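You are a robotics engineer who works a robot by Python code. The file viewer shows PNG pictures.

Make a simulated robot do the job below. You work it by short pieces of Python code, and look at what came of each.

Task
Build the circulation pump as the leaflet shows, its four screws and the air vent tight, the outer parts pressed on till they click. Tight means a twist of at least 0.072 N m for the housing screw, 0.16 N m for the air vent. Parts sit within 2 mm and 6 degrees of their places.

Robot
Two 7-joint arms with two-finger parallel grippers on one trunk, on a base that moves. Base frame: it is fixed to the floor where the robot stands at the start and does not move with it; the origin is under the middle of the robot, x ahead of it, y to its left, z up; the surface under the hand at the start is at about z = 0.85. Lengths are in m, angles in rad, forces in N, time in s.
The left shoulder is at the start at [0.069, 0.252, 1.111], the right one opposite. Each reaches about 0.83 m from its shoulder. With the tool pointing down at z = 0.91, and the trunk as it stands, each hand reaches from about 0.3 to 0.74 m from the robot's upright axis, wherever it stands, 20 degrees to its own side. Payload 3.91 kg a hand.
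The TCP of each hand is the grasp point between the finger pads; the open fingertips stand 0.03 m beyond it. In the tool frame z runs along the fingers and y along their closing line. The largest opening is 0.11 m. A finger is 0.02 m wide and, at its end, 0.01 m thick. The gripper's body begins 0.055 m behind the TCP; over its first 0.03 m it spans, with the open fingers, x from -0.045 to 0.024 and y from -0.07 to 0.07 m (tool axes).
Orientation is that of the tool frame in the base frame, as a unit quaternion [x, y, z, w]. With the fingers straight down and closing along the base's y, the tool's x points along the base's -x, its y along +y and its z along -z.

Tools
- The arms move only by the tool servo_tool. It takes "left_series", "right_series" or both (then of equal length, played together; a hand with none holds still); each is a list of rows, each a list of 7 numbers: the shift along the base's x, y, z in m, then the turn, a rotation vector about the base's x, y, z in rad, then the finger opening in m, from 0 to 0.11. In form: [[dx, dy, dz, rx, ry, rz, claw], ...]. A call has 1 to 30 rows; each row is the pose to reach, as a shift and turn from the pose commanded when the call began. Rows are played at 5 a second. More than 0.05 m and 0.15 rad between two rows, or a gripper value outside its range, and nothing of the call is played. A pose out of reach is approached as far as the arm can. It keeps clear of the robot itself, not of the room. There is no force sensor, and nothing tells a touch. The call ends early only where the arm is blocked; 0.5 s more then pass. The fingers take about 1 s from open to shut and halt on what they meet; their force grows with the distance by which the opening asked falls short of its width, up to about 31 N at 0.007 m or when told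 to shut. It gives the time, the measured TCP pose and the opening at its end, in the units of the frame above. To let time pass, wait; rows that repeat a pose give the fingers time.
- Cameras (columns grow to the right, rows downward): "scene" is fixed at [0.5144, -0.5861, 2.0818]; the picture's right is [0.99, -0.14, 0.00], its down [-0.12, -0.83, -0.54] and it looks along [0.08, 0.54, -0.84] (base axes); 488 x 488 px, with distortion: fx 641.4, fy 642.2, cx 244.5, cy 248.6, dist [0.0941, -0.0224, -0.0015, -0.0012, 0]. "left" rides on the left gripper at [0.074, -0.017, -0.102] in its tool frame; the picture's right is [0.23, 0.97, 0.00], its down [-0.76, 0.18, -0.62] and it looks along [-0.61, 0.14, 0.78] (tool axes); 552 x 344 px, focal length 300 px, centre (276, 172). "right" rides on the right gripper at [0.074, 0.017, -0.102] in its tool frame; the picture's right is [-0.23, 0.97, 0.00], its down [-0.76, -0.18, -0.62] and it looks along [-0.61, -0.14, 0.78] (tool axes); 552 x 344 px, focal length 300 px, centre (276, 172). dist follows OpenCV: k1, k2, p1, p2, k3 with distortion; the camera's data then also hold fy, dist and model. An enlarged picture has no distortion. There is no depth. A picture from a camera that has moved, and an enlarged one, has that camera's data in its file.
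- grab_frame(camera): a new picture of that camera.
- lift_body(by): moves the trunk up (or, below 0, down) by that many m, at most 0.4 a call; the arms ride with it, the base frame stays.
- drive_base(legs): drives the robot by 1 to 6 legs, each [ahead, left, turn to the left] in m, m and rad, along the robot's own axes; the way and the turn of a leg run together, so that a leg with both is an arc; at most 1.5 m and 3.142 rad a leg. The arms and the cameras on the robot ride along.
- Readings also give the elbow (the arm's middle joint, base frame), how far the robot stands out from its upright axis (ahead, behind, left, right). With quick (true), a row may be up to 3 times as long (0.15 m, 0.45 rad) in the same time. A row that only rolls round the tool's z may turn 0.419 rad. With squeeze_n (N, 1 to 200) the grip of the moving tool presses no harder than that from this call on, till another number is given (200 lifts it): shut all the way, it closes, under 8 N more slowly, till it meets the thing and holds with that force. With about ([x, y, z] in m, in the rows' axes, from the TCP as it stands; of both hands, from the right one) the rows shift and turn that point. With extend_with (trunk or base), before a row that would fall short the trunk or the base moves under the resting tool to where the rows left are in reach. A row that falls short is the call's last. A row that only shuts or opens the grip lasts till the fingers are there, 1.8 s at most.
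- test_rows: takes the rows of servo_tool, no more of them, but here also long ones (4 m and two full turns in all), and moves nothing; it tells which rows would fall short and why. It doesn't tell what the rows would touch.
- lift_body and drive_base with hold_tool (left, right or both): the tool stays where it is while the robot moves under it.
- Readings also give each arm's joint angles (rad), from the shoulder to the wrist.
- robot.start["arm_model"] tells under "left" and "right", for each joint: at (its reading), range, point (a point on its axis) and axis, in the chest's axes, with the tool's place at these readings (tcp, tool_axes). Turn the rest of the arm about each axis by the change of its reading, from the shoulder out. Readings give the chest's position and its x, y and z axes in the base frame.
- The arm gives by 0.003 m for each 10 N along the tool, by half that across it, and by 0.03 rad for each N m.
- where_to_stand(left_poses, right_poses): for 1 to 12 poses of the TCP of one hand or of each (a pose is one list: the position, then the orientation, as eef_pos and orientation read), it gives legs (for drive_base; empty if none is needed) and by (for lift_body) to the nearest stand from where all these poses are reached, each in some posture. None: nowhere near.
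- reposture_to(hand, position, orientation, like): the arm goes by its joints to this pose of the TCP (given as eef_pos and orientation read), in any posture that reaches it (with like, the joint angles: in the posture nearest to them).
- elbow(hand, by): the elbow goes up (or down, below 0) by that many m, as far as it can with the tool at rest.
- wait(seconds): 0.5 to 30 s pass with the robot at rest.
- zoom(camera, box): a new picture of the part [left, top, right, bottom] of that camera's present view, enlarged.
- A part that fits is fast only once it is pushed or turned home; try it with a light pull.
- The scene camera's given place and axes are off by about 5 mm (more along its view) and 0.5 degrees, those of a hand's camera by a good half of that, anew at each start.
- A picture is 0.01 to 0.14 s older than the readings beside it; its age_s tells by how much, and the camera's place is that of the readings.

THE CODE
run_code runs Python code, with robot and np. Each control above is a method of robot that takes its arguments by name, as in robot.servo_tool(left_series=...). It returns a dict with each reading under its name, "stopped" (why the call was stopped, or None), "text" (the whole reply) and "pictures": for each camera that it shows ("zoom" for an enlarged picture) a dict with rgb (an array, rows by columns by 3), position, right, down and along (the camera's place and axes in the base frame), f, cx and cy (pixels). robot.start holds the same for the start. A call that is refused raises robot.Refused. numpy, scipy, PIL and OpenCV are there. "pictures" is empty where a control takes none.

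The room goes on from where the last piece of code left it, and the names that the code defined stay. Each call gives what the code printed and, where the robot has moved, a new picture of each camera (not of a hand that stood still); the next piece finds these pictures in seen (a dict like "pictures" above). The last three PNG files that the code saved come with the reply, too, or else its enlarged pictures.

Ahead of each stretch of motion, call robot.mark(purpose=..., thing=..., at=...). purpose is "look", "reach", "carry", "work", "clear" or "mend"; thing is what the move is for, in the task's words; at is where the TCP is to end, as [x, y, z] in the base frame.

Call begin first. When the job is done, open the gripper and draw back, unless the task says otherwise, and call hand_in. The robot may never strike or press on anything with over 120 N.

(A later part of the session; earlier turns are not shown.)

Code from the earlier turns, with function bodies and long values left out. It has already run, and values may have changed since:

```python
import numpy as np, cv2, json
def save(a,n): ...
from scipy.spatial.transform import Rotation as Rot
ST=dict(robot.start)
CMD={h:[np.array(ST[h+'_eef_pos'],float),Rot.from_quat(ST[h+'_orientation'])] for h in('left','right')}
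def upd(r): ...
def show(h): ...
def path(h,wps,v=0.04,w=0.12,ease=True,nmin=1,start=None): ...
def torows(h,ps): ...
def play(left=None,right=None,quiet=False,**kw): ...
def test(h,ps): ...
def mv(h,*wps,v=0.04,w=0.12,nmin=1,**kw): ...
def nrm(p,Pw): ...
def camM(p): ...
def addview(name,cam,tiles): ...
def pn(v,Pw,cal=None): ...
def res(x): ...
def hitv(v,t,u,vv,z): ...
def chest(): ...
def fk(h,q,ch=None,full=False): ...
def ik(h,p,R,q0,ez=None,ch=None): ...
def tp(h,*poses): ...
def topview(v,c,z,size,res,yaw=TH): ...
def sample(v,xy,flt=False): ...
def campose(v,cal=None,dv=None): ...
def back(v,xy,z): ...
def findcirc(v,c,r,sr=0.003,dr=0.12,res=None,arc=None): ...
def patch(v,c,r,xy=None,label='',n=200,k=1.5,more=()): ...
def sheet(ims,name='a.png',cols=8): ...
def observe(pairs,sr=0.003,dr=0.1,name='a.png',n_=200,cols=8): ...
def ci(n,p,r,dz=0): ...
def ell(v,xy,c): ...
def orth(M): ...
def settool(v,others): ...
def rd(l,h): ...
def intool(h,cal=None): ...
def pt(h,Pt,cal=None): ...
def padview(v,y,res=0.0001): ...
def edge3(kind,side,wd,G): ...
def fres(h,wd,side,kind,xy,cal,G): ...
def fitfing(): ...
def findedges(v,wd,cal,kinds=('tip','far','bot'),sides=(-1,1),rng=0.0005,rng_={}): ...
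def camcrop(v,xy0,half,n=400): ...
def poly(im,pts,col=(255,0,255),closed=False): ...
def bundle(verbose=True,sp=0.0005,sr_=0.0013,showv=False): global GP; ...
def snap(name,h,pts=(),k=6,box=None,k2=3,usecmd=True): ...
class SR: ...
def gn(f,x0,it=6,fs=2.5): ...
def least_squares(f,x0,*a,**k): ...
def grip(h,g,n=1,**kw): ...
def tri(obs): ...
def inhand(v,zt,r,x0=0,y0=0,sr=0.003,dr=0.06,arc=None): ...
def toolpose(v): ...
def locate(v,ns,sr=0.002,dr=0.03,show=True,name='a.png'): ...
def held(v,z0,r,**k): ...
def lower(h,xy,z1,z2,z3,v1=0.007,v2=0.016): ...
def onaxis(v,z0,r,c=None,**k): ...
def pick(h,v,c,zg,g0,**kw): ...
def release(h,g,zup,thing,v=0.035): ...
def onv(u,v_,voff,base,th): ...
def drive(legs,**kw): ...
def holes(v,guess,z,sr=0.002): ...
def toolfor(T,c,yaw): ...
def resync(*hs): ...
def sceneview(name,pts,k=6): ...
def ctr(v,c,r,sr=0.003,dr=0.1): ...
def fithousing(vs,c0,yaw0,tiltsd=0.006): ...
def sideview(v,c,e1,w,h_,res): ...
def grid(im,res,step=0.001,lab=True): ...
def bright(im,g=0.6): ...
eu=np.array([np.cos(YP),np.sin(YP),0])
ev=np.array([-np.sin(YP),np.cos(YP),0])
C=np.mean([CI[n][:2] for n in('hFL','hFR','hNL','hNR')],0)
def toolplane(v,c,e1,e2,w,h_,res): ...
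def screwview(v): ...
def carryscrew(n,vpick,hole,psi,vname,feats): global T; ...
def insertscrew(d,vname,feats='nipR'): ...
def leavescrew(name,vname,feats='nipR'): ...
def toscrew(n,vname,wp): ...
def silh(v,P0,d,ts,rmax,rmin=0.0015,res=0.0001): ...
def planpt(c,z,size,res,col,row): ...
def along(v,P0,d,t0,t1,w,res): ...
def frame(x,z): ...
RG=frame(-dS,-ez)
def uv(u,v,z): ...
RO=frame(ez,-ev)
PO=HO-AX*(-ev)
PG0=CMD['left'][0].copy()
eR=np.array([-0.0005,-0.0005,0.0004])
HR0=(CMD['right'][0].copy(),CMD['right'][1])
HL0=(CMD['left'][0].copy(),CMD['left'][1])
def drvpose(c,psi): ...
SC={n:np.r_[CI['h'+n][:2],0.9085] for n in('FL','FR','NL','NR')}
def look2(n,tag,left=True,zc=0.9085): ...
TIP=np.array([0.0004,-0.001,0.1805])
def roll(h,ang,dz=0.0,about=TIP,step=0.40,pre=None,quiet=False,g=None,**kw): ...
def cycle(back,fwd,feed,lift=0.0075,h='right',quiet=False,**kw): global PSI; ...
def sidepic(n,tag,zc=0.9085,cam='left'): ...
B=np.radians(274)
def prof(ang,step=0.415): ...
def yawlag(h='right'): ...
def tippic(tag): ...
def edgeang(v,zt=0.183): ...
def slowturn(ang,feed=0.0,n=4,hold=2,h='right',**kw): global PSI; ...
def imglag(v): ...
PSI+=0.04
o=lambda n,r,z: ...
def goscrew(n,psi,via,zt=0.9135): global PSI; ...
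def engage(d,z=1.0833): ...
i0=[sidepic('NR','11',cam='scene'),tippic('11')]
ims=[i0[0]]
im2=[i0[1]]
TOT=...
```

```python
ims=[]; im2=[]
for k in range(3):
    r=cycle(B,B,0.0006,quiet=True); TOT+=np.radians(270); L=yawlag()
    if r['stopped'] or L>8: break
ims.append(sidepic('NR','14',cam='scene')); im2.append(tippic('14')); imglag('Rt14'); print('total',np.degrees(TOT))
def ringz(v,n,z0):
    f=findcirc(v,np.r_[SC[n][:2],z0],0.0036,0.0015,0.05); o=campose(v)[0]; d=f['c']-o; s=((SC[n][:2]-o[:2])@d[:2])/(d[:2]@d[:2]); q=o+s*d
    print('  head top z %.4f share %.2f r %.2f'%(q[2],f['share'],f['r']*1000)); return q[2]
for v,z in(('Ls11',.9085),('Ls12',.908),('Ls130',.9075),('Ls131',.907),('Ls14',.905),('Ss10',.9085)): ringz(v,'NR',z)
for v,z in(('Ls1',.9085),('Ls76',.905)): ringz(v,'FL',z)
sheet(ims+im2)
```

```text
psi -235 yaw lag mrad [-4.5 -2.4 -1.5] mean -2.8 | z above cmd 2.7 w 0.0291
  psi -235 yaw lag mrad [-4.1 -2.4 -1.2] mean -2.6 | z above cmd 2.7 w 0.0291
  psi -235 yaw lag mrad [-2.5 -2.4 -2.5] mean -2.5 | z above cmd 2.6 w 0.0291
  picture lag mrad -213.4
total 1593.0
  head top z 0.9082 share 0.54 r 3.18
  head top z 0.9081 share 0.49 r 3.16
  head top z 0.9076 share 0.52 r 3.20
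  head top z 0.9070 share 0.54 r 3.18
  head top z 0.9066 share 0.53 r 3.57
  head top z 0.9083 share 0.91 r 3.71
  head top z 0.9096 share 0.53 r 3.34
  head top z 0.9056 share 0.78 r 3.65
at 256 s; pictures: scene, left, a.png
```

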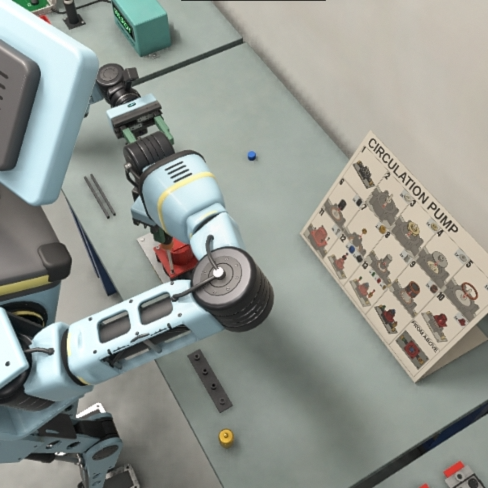

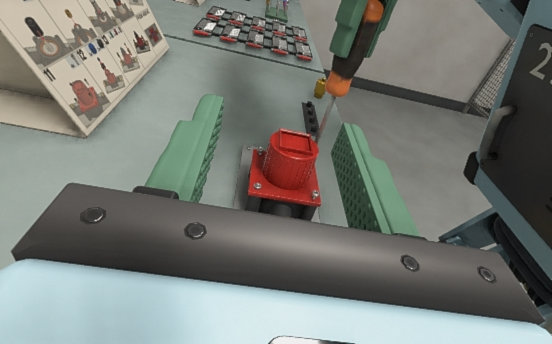

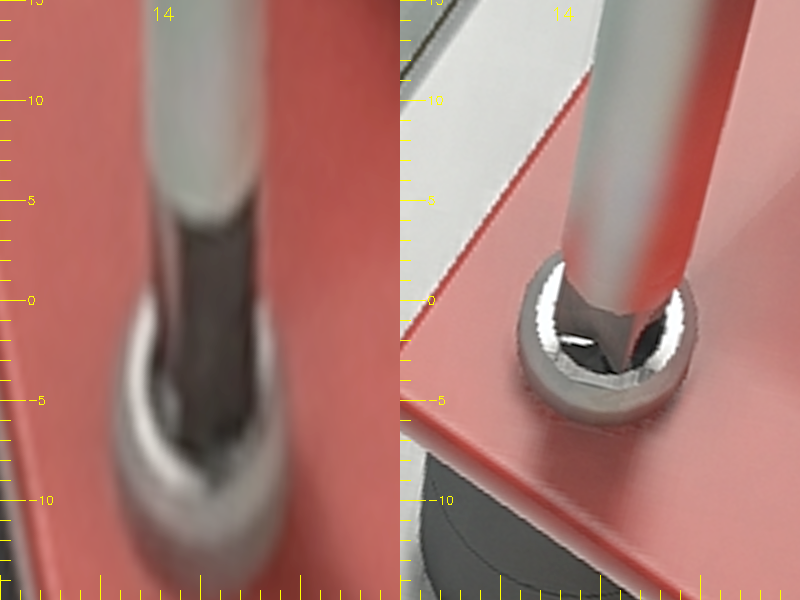

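```python
def tighten(first,step=30,thr=9,psimin=-255):
    global TOT
    cycle(B,np.radians(first+4),0.0002,quiet=True); TOT+=np.radians(first); L=yawlag()
    while True:
        st=step if L<3.5 else 15
        if np.degrees(PSI)-st<psimin: print('end of range'); return False
        slowturn(np.radians(st),0.00005,n=3,hold=2); TOT+=np.radians(st); print(round(np.degrees(TOT)),end=''); L=yawlag()
        if ST['stopped']: return False
        if L>thr: return True
ok=tighten(60); print(ok)
sheet([sidepic('NR','15',0.905,cam='scene'),tippic('15')])
```

```text
psi -25 yaw lag mrad [ 0.5  3.8 -1. ] mean 1.1 | z above cmd 3.1 w 0.0291
1683  psi -55 yaw lag mrad [2.8 3.9 4. ] mean 3.6 | z above cmd 2.4 w 0.0291
1698  psi -70 yaw lag mrad [-0.9  1.   0. ] mean 0.0 | z above cmd 2.4 w 0.0291
1728  psi -100 yaw lag mrad [2.1 3.4 2.8] mean 2.8 | z above cmd 2.3 w 0.0291
1758  psi -130 yaw lag mrad [1.2 0.6 1.7] mean 1.2 | z above cmd 2.4 w 0.0291
1788  psi -160 yaw lag mrad [0.5 2.8 2.2] mean 1.8 | z above cmd 2.9 w 0.0291
1818  psi -190 yaw lag mrad [5.5 8.4 7.1] mean 7.0 | z above cmd 2.3 w 0.0291
1833  psi -205 yaw lag mrad [7.8 7.8 6.9] mean 7.5 | z above cmd 1.9 w 0.0291
1848  psi -220 yaw lag mrad [13.2 14.5 14. ] mean 13.9 | z above cmd 2.3 w 0.0291
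True
at 271 s; pictures: scene, right, left, a.png
```

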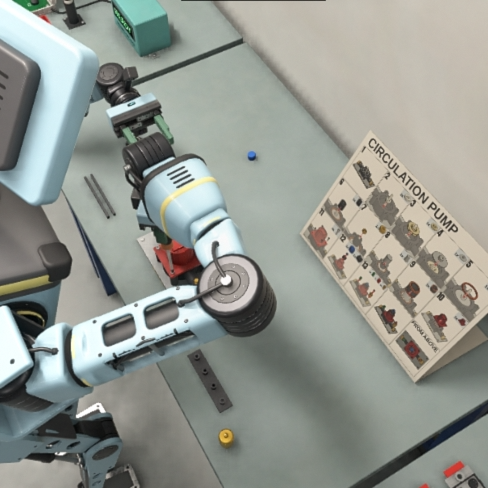

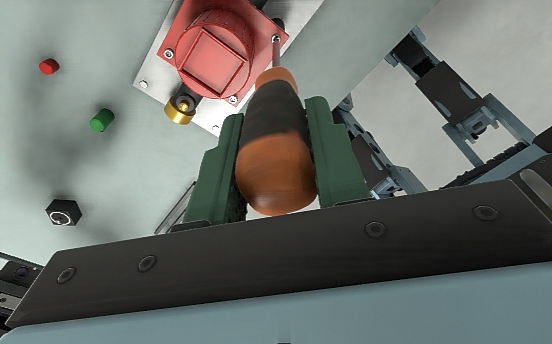

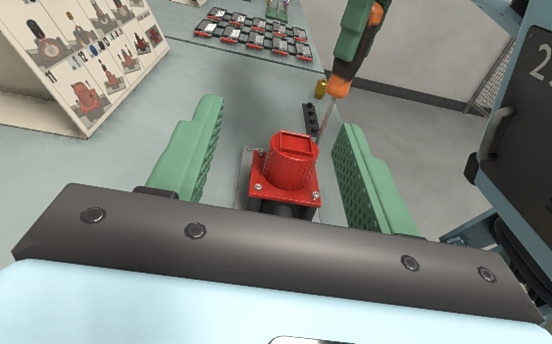

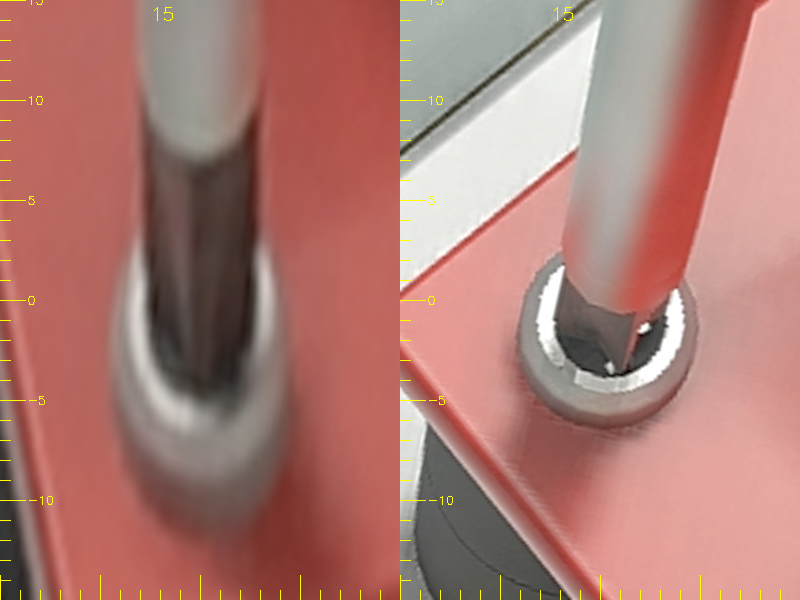

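```python
def liftout(name):
    global PSI
    p,R=CMD['right']; a=R.apply(TIP)
    robot.mark(purpose='clear',thing=name,at=list(p+[0,0,0.014]))
    r=upd(robot.servo_tool(right_series=[[0,0,0.001,0,0,0.025,0],[0,0,0.007,0,0,0.035,0],[0,0,0.015,0,0,0.035,0]],about=list(map(float,a))))
    Rz=Rot.from_euler('z',0.035); CMD['right']=[p+a-Rz.apply(a)+[0,0,0.015],Rz*R]; PSI+=0.035; yawlag()
liftout('housing screw near right')
Cz=np.r_[C,0]
goscrew('NL',np.radians(58),[Cz-0.048*eu-0.02*ev+[0,0,0.925],Cz-0.048*eu+0.02*ev+[0,0,0.925]])
save(look2('NL','20'),'a.png')
```

```text
psi -218 yaw lag mrad [-5.6 -4.4 -3.4] mean -4.5 | z above cmd 0.0 w 0.0291
right t 275.1 pos [0.4278 0.2134 1.0944] yaw 1.399 err mm [-0.2  0.1  0.8] mrad [-3.  3.  1.] w 0.0291 q [ 2.02  0.14 -1.41  1.84 -1.42  1.71 -2.44] stop: None
at 275 s; pictures: scene, right, left, a.png
```

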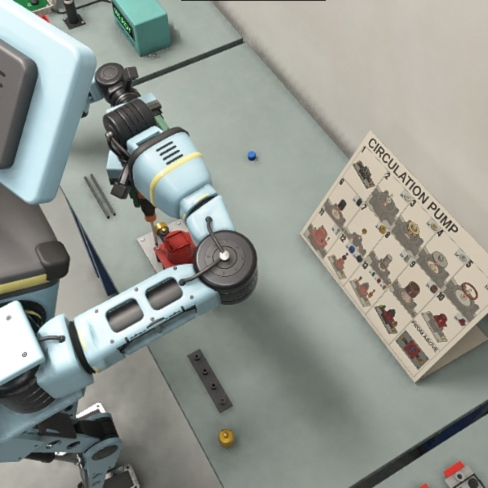

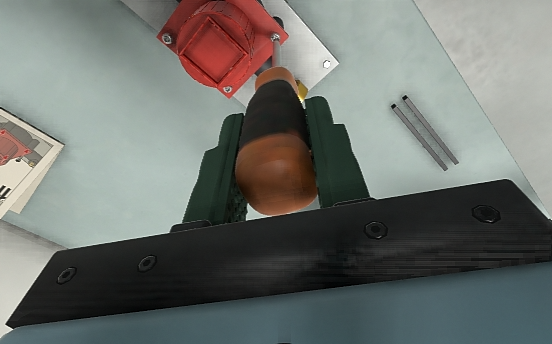

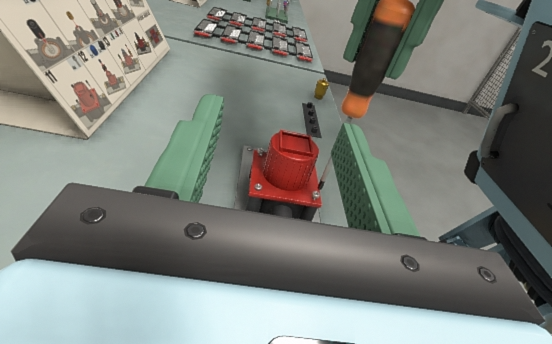

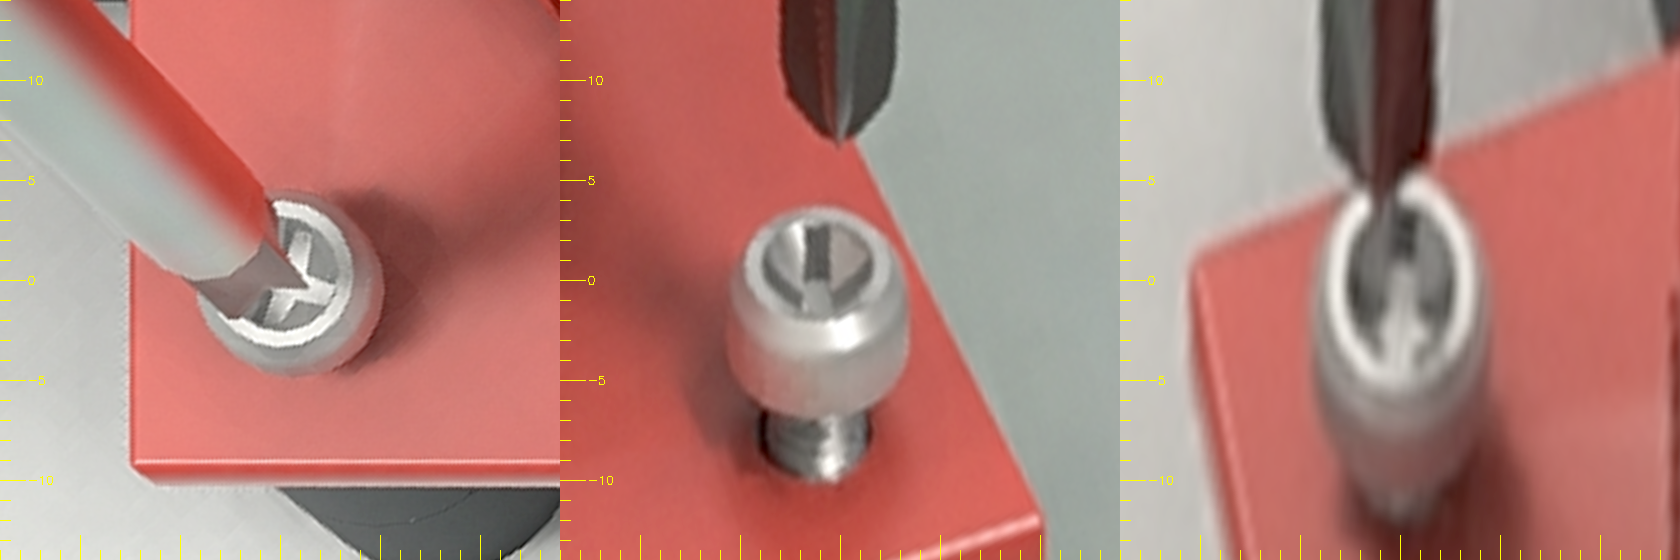

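```python
engage(0.0013*eu+0.0009*ev)
i0=[sidepic('NL','21'),tippic('21')]; yawlag(); sheet(i0)
```

```text
right t 276.4 pos [0.4285 0.2143 1.086 ] yaw 1.397 err mm [-0.4 -0.4  2.7] mrad [-7.  2. -2.] w 0.0291 q [ 2.    0.14 -1.43  1.83 -1.44  1.7  -2.44] stop: None
  psi 58 yaw lag mrad [-3.9 -2.2 -2.8] mean -3.0 | z above cmd 2.4 w 0.0291
at 276 s; pictures: scene, right, left, a.png
```

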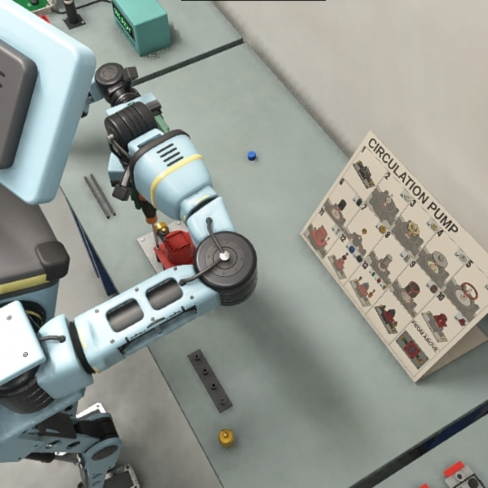

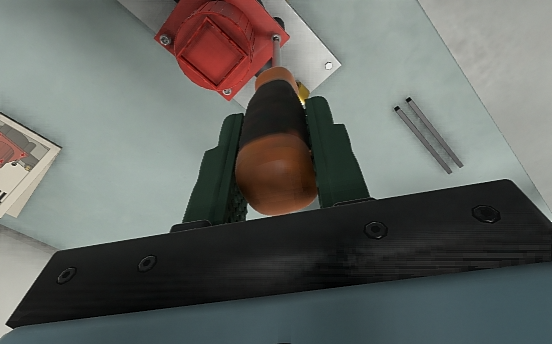

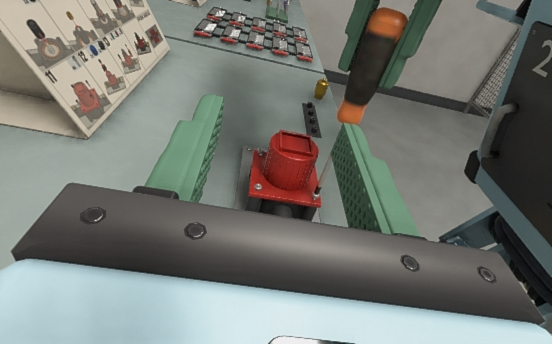

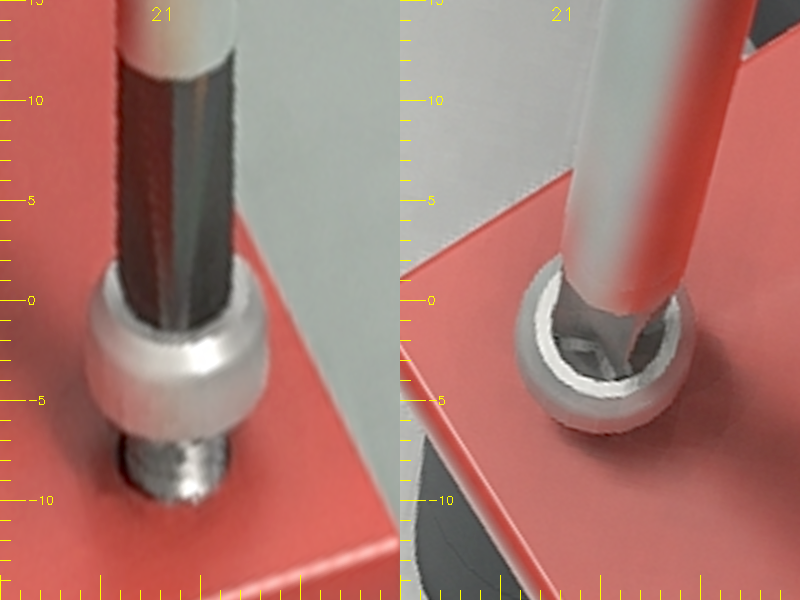

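```python
ims=[i0[0]]
TOT=PSI-np.radians(-230); cycle(0,TOT,0.0009); yawlag()
for k in range(5):
    r=cycle(B,B,0.0006,quiet=True); TOT+=np.radians(270); L=yawlag()
    if k in(0,2,4): ims.append(sidepic('NL','22%d'%k))
    if r['stopped'] or L>8: break
print(np.degrees(TOT)); sheet(ims+[tippic('23')])
```

```text
right t 279.4 pos [0.4279 0.2114 1.0851] yaw 2.655 err mm [-1.1 -2.   2.7] mrad [-1.  4. -1.] w 0.0291 q [ 2.34  0.14 -1.76  1.84 -1.19  1.35  2.5 ] stop: None
  psi -230 yaw lag mrad [-2.1 -0.9 -1.6] mean -1.5 | z above cmd 2.9 w 0.0291
  psi -230 yaw lag mrad [-5.7 -2.9 -5.7] mean -4.8 | z above cmd 2.2 w 0.0291
  psi -230 yaw lag mrad [-6.8 -4.8 -4.8] mean -5.5 | z above cmd 2.2 w 0.0291
  psi -230 yaw lag mrad [0.7 1.5 2.3] mean 1.5 | z above cmd 2.3 w 0.0291
  psi -230 yaw lag mrad [-4.9 -2.9 -3.3] mean -3.7 | z above cmd 1.9 w 0.0291
  psi -230 yaw lag mrad [2.  5.4 5.8] mean 4.4 | z above cmd 2.4 w 0.0291
1638.0
at 311 s; pictures: scene, right, a.png
```

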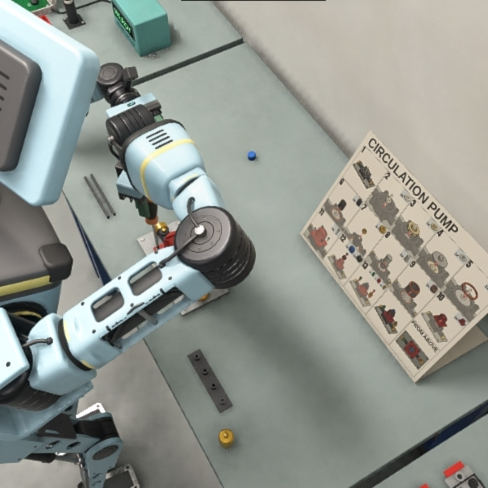

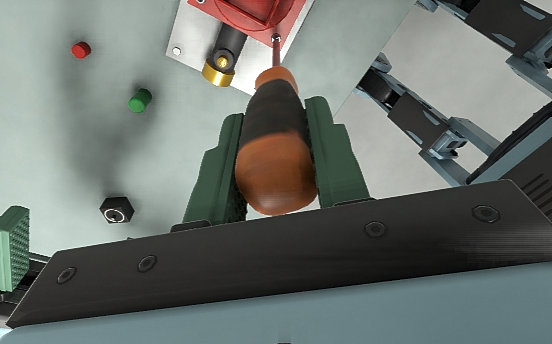

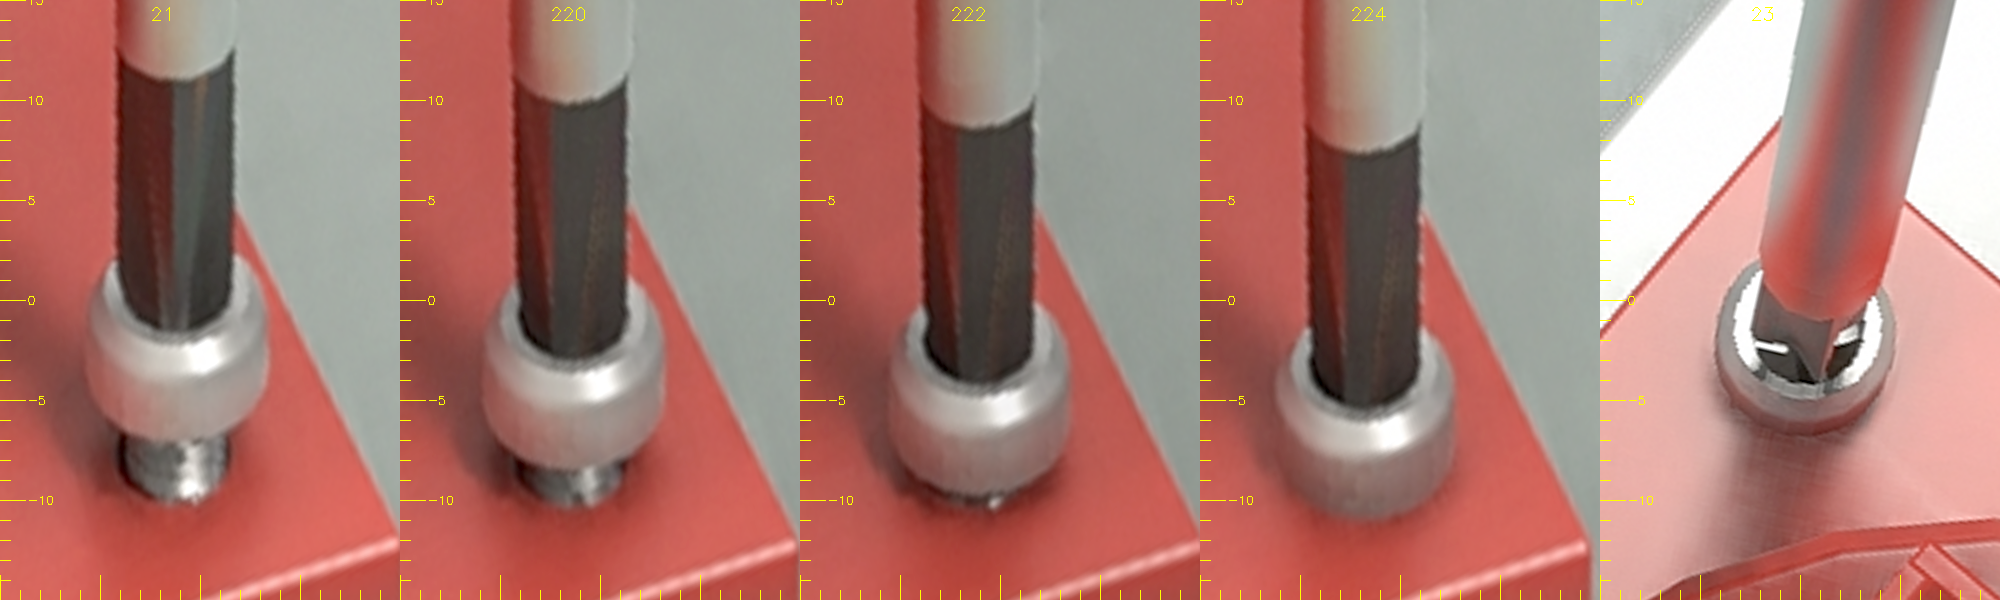

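```python
ok=tighten(100,thr=10,psimin=-245); print(ok)
sheet([sidepic('NL','24'),tippic('24')])
```

```text
psi -60 yaw lag mrad [1.  3.2 2.9] mean 2.4 | z above cmd 2.3 w 0.0291
1768  psi -90 yaw lag mrad [-3.1 -2.3  1.1] mean -1.4 | z above cmd 2.6 w 0.0291
1798  psi -120 yaw lag mrad [2.2 2.6 3.9] mean 2.9 | z above cmd 2.2 w 0.0291
1828  psi -150 yaw lag mrad [-1.1  2.8  2.5] mean 1.4 | z above cmd 1.8 w 0.0291
1858  psi -180 yaw lag mrad [13.1 12.2 14.6] mean 13.3 | z above cmd 2.4 w 0.0291
True
at 320 s; pictures: scene, right, left, a.png
```

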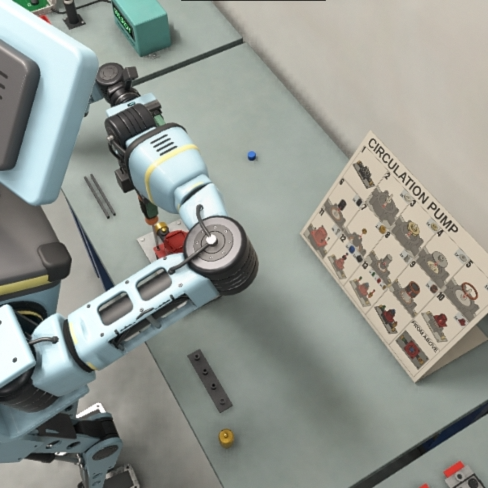

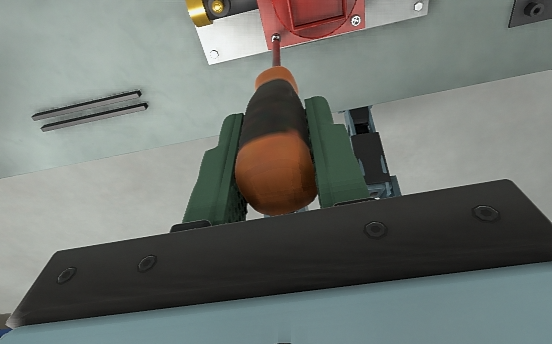

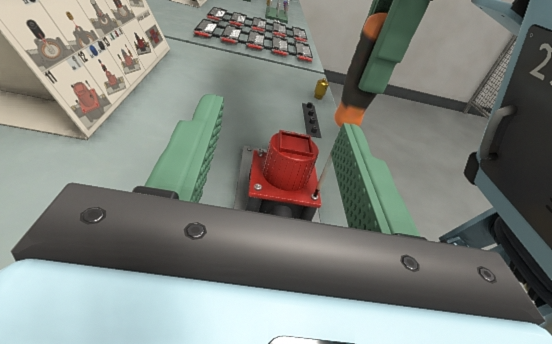

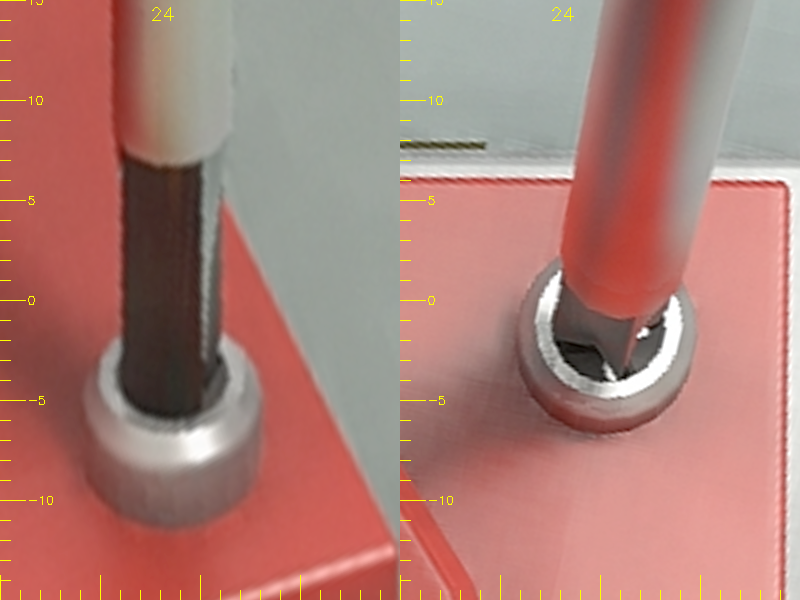

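```python
l1=imglag('Rt24')
if l1<7: raise SystemExit
liftout('housing screw near left')
goscrew('FR',np.radians(3),[o('NL',0.002,0.97),o('FR',0.002,0.972)],zt=0.9138)
save(look2('FR','30'),'a.png')
```

```text
picture lag mrad 10.2
  psi -178 yaw lag mrad [-6.2 -4.4 -4. ] mean -4.9 | z above cmd -0.4 w 0.0291
right t 324.8 pos [0.5194 0.175  1.0921] yaw 0.438 err mm [-0.7 -0.3 -1.8] mrad [ 0. -2. -1.] w 0.0291 q [ 2.01  0.34 -1.42  1.77 -1.45  1.73 -1.74] stop: None
at 325 s; pictures: scene, right, left, a.png
```

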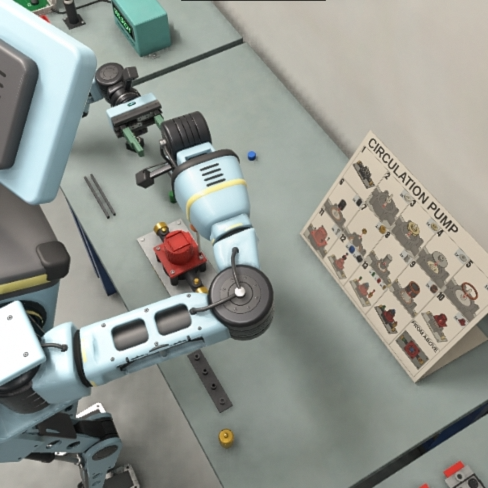

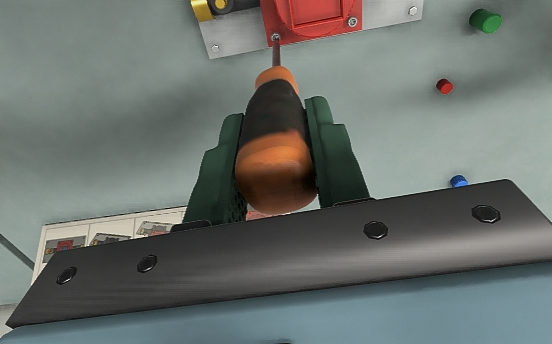

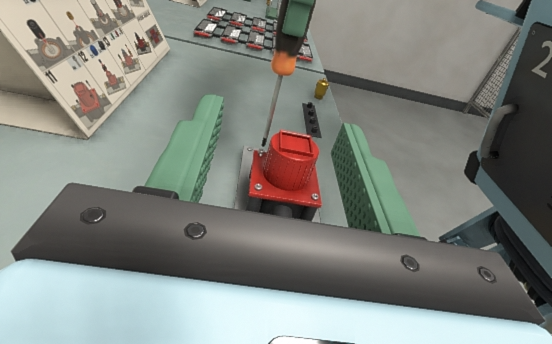

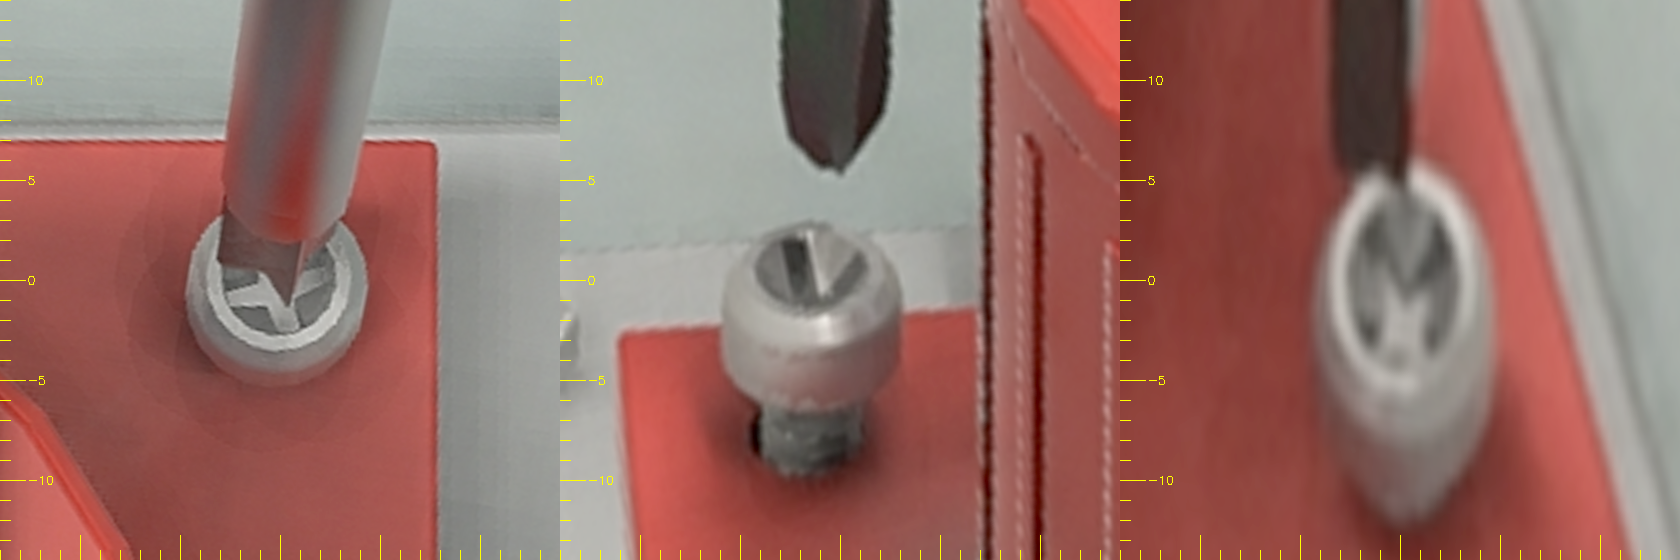

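```python
show('right'); show('left'); print(np.degrees(PSI),np.degrees(B),SC,HR0,HL0)
```

```text
right t 324.8 pos [0.5194 0.175  1.0921] yaw 0.438 err mm [-0.7 -0.3 -1.8] mrad [ 0. -2. -1.] w 0.0291 q [ 2.01  0.34 -1.42  1.77 -1.45  1.73 -1.74] stop: None
left t 324.8 pos [0.4443 0.3912 1.059 ] yaw 1.954 err mm [-1.2  0.4 -1. ] mrad [-1.  1. -3.] w 0.0595 q [ 0.87  0.96 -0.59  1.81  2.56 -1.05  1.72] stop: None
3.0000000000000004 274.0 {'FL': array([0.49323158, 0.23865031, 0.9085    ]), 'FR': array([0.51966384, 0.17377149, 0.9085    ]), 'NL': array([0.4284389 , 0.21227879, 0.9085    ]), 'NR': array([0.45486892, 0.14743405, 0.9085    ])} (array([0.48025766, 0.30357063, 1.11612334]), Rotation.from_matrix(array([[-9.26204035e-01, -3.76994215e-01,  4.63105877e-03],
                            [-3.76989503e-01,  9.26215613e-01,  1.88496322e-03],
                            [-4.99997917e-03,  1.08420217e-19, -9.99987500e-01]]))) (array([0.47381843, 0.32133642, 1.06      ]), Rotation.from_matrix(array([[ 0.00000000e+00, -9.26215613e-01,  3.76994215e-01],
                            [ 0.00000000e+00, -3.76994215e-01, -9.26215613e-01],
                            [ 1.00000000e+00,  0.00000000e+00,  2.77555756e-17]])))
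at 325 s; pictures: none, as the robot has not moved
```

```python
robot.mark(purpose='work',thing='housing screw far right',at=list(np.r_[(CMD['right'][0]+0.0011*eu)[:2],1.0833]))
engage(0.0011*eu); yawlag()
save(np.hstack([sidepic('FR','fr2'),tippic('fr2'),sidepic('FR','fr2s',cam='scene')]),'a.png')
```

```text
right t 325.9 pos [0.5196 0.1747 1.0866] yaw 0.438 err mm [-1.5 -1.1  3.3] mrad [-1. -4. -1.] w 0.0291 q [ 2.    0.33 -1.43  1.77 -1.47  1.72 -1.74] stop: None
  psi 3 yaw lag mrad [-2.7 -1.4 -1.8] mean -2.0 | z above cmd 2.1 w 0.0291
at 326 s; pictures: scene, right, left, a.png
```

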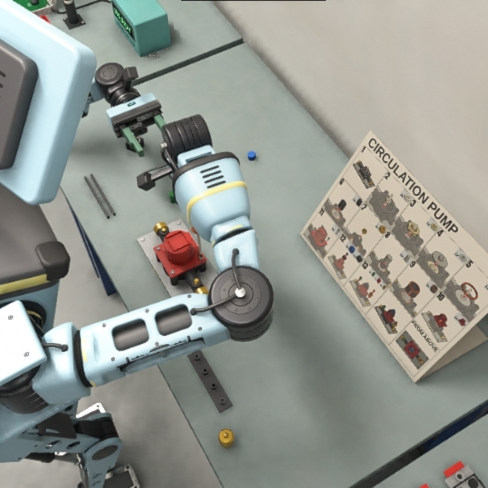

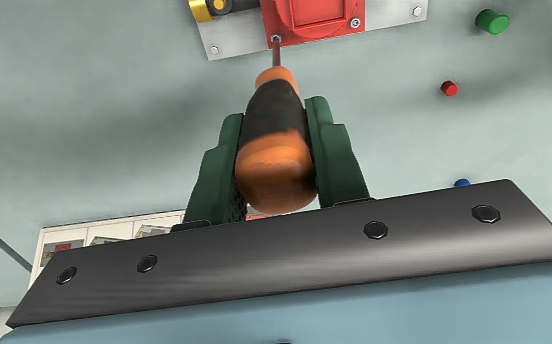

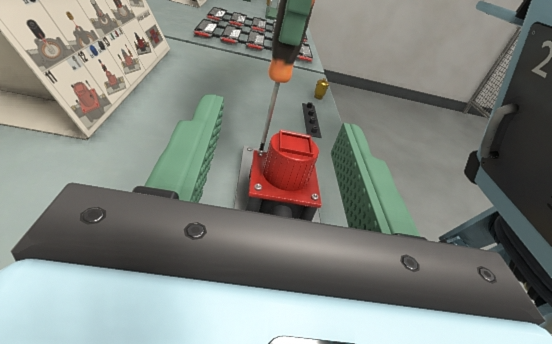

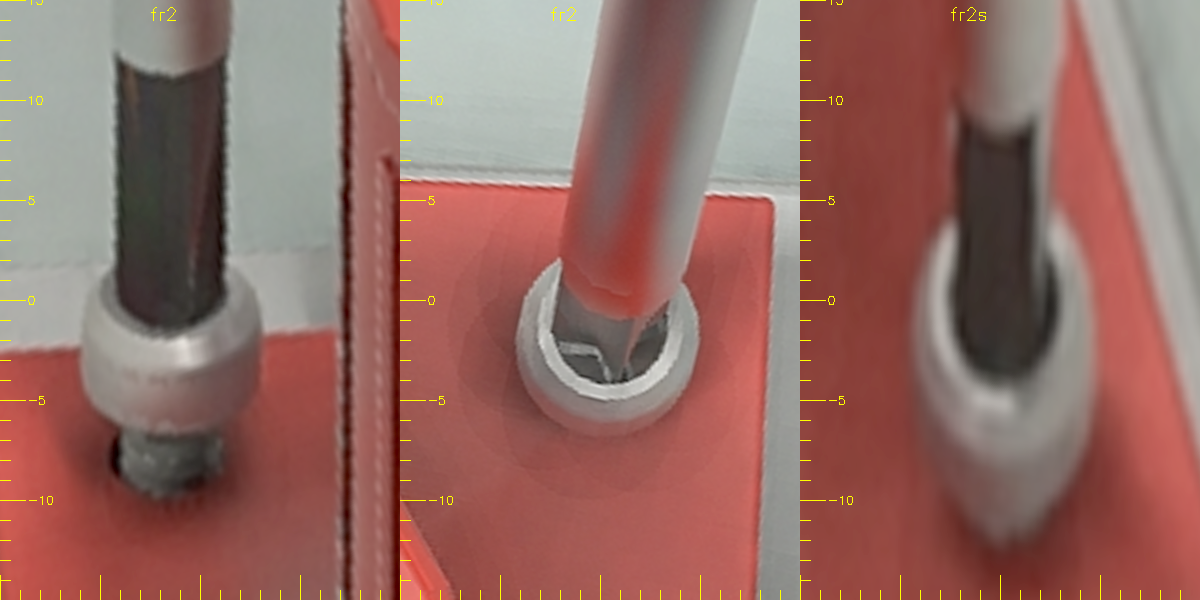

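```python
TOT=PSI-np.radians(-235); cycle(0,TOT,0.0009); yawlag()
save(np.hstack([sidepic('FR','fr3'),tippic('fr3'),sidepic('FR','fr3s',cam='scene')]),'a.png')
```

```text
right t 328.6 pos [0.519  0.1749 1.0845] yaw 2.563 err mm [-1.3  0.8  2.1] mrad [ 2.  8. -5.] w 0.0291 q [ 2.17  0.35 -1.65  1.78 -1.33  1.53  2.38] stop: None
  psi -235 yaw lag mrad [-5.7 -4.9 -3.3] mean -4.6 | z above cmd 2.4 w 0.0291
at 329 s; pictures: scene, right, left, a.png
```

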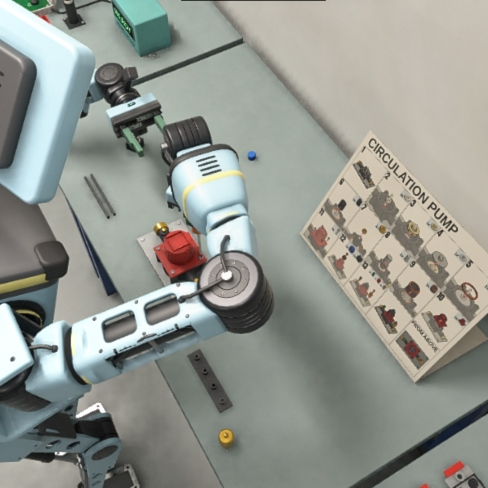

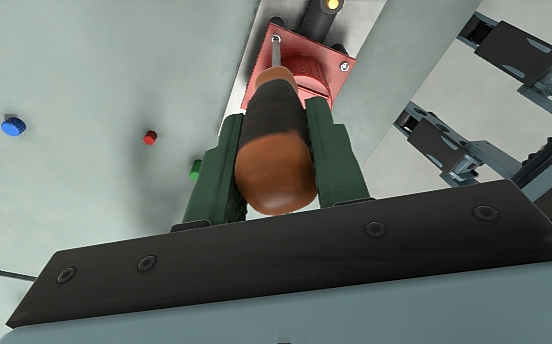

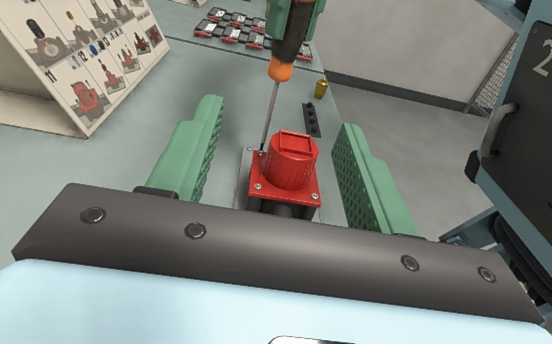

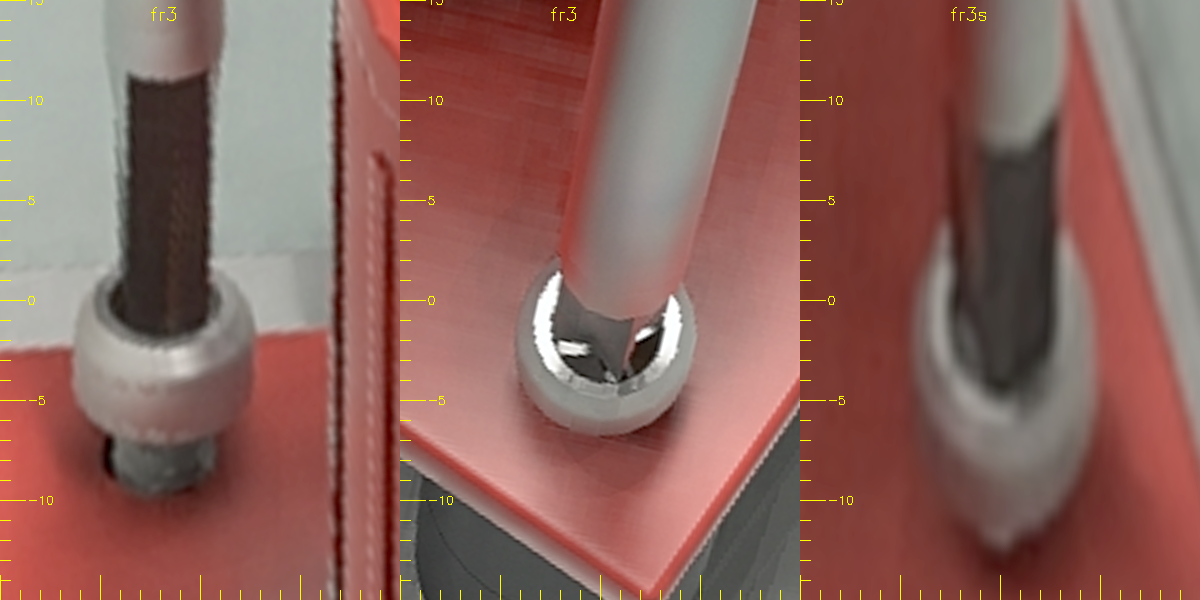

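```python
ims=[]
for i in range(5):
    cycle(B,B,0.0006,quiet=True); TOT+=np.radians(270); print(round(np.degrees(TOT)),end=''); L=yawlag()
    if i in(0,2,4): ims.append(sidepic('FR','fr4%d'%i))
    if ST['stopped'] or L>8: break
ims.append(tippic('fr45'))
save(np.hstack(ims),'a.png')
```

```text
508  psi -235 yaw lag mrad [-9.2 -0.5  2. ] mean -2.6 | z above cmd 1.9 w 0.0291
778  psi -235 yaw lag mrad [2.7 3.9 2.1] mean 2.9 | z above cmd 2.5 w 0.0291
1048  psi -235 yaw lag mrad [-7.3 -6.8 -6.9] mean -7.0 | z above cmd 2.5 w 0.0291
1318  psi -235 yaw lag mrad [-7.7 -4.4 -5.6] mean -5.9 | z above cmd 2.4 w 0.0291
1588  psi -235 yaw lag mrad [-1.3 -0.5  0.3] mean -0.5 | z above cmd 2.1 w 0.0291
at 360 s; pictures: scene, right, left, a.png
```

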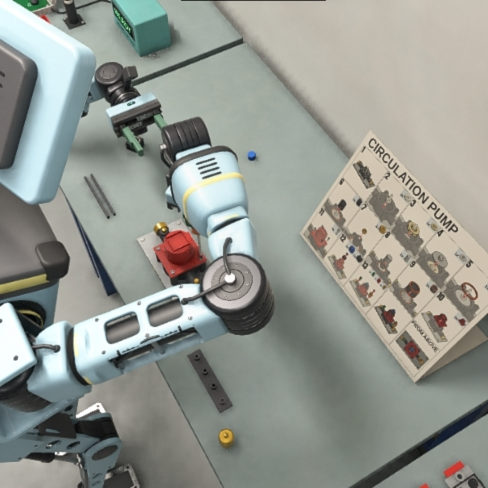

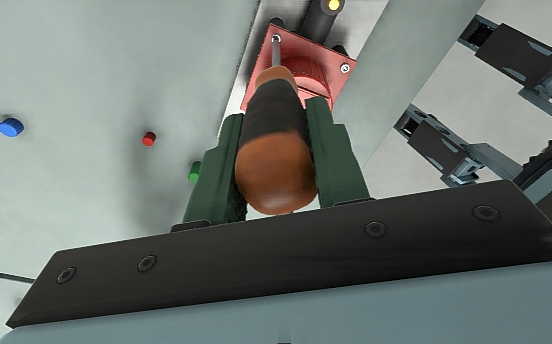

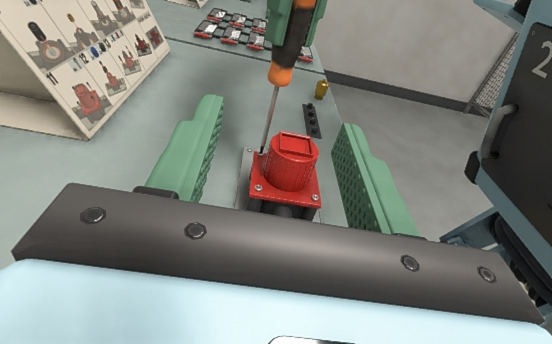

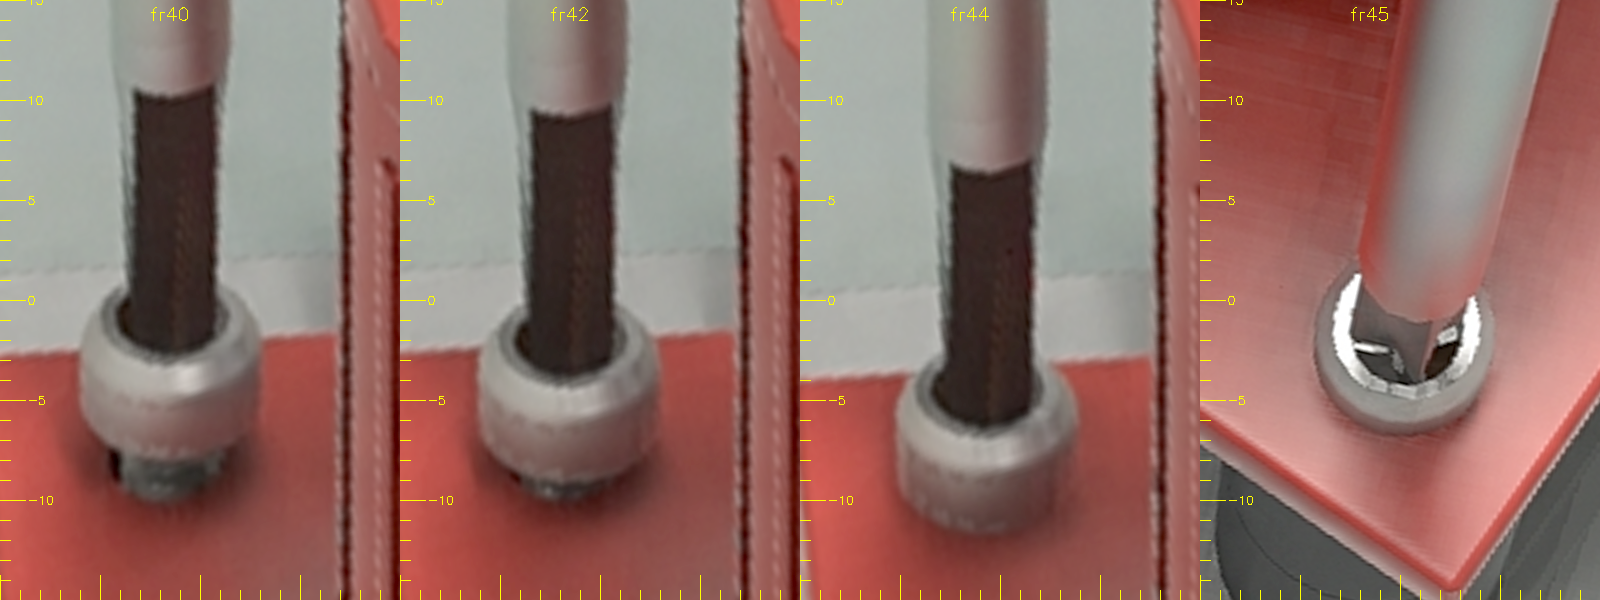

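```python
ok=tighten(first=185,thr=10,psimin=-255); print(ok,np.degrees(TOT),np.degrees(PSI))
save(np.hstack([sidepic('FR','fr5'),tippic('fr5')]),'a.png')
```

```text
psi -150 yaw lag mrad [0.8 2.8 2.2] mean 1.9 | z above cmd 2.3 w 0.0291
1803  psi -180 yaw lag mrad [3.6 3.9 4.7] mean 4.1 | z above cmd 2.6 w 0.0291
1818  psi -195 yaw lag mrad [-0.5  1.3  1. ] mean 0.6 | z above cmd 2.6 w 0.0291
1848  psi -225 yaw lag mrad [11.3 12.3 12.5] mean 12.0 | z above cmd 2.4 w 0.0291
True 1847.9999999999998 -224.99999999999997
at 369 s; pictures: scene, right, left, a.png
```

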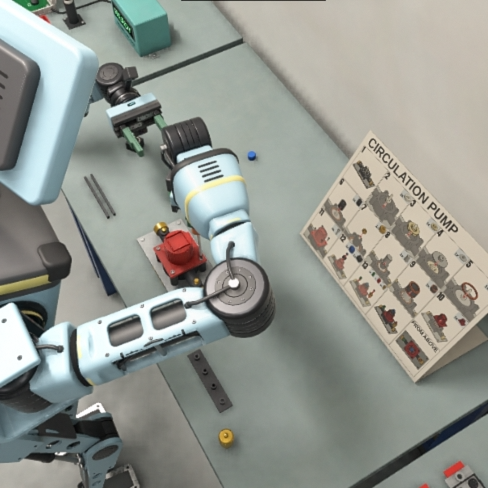

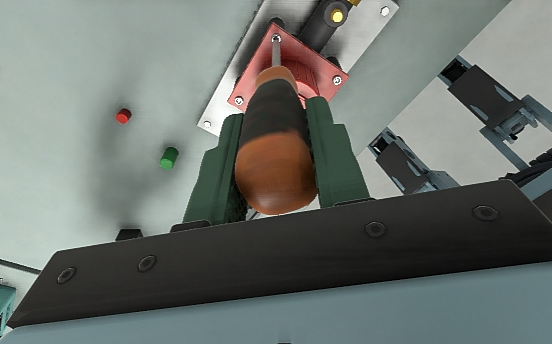

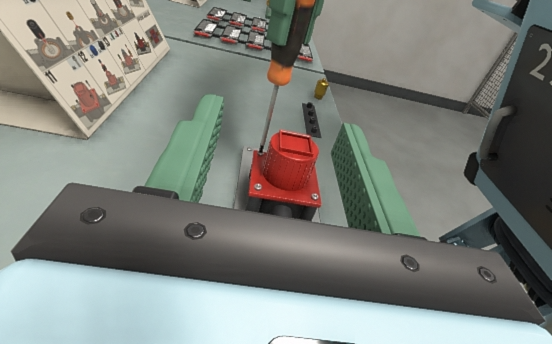

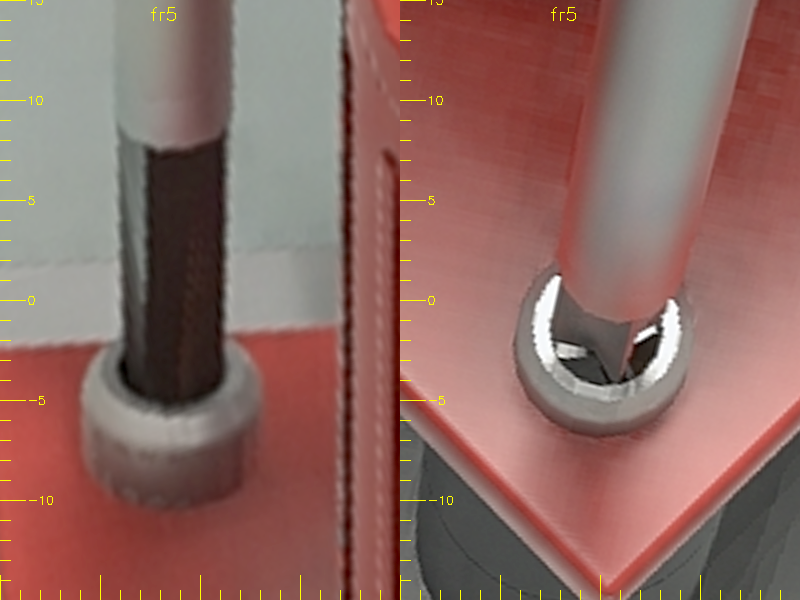

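```python
slowturn(np.radians(8),0.00003,n=2,hold=2); TOT+=np.radians(8); print(round(np.degrees(TOT)),end=''); L=yawlag()
print(HR0[0],HL0[0],PO,PG0,RG.as_quat(),RO.as_quat())
```

```text
1856  psi -233 yaw lag mrad [12.9 12.6 12.3] mean 12.6 | z above cmd 2.3 w 0.0291
[0.48025766 0.30357063 1.11612334] [0.47381843 0.32133642 1.06      ] [0.47381843 0.32133642 1.06      ] [0.5684701  0.62946803 0.88156377] [-0.21285691  0.97664691 -0.00621847 -0.02853208] [ 0.58672698 -0.39465358  0.58672698  0.39465358]
at 370 s; pictures: scene, right, left
```

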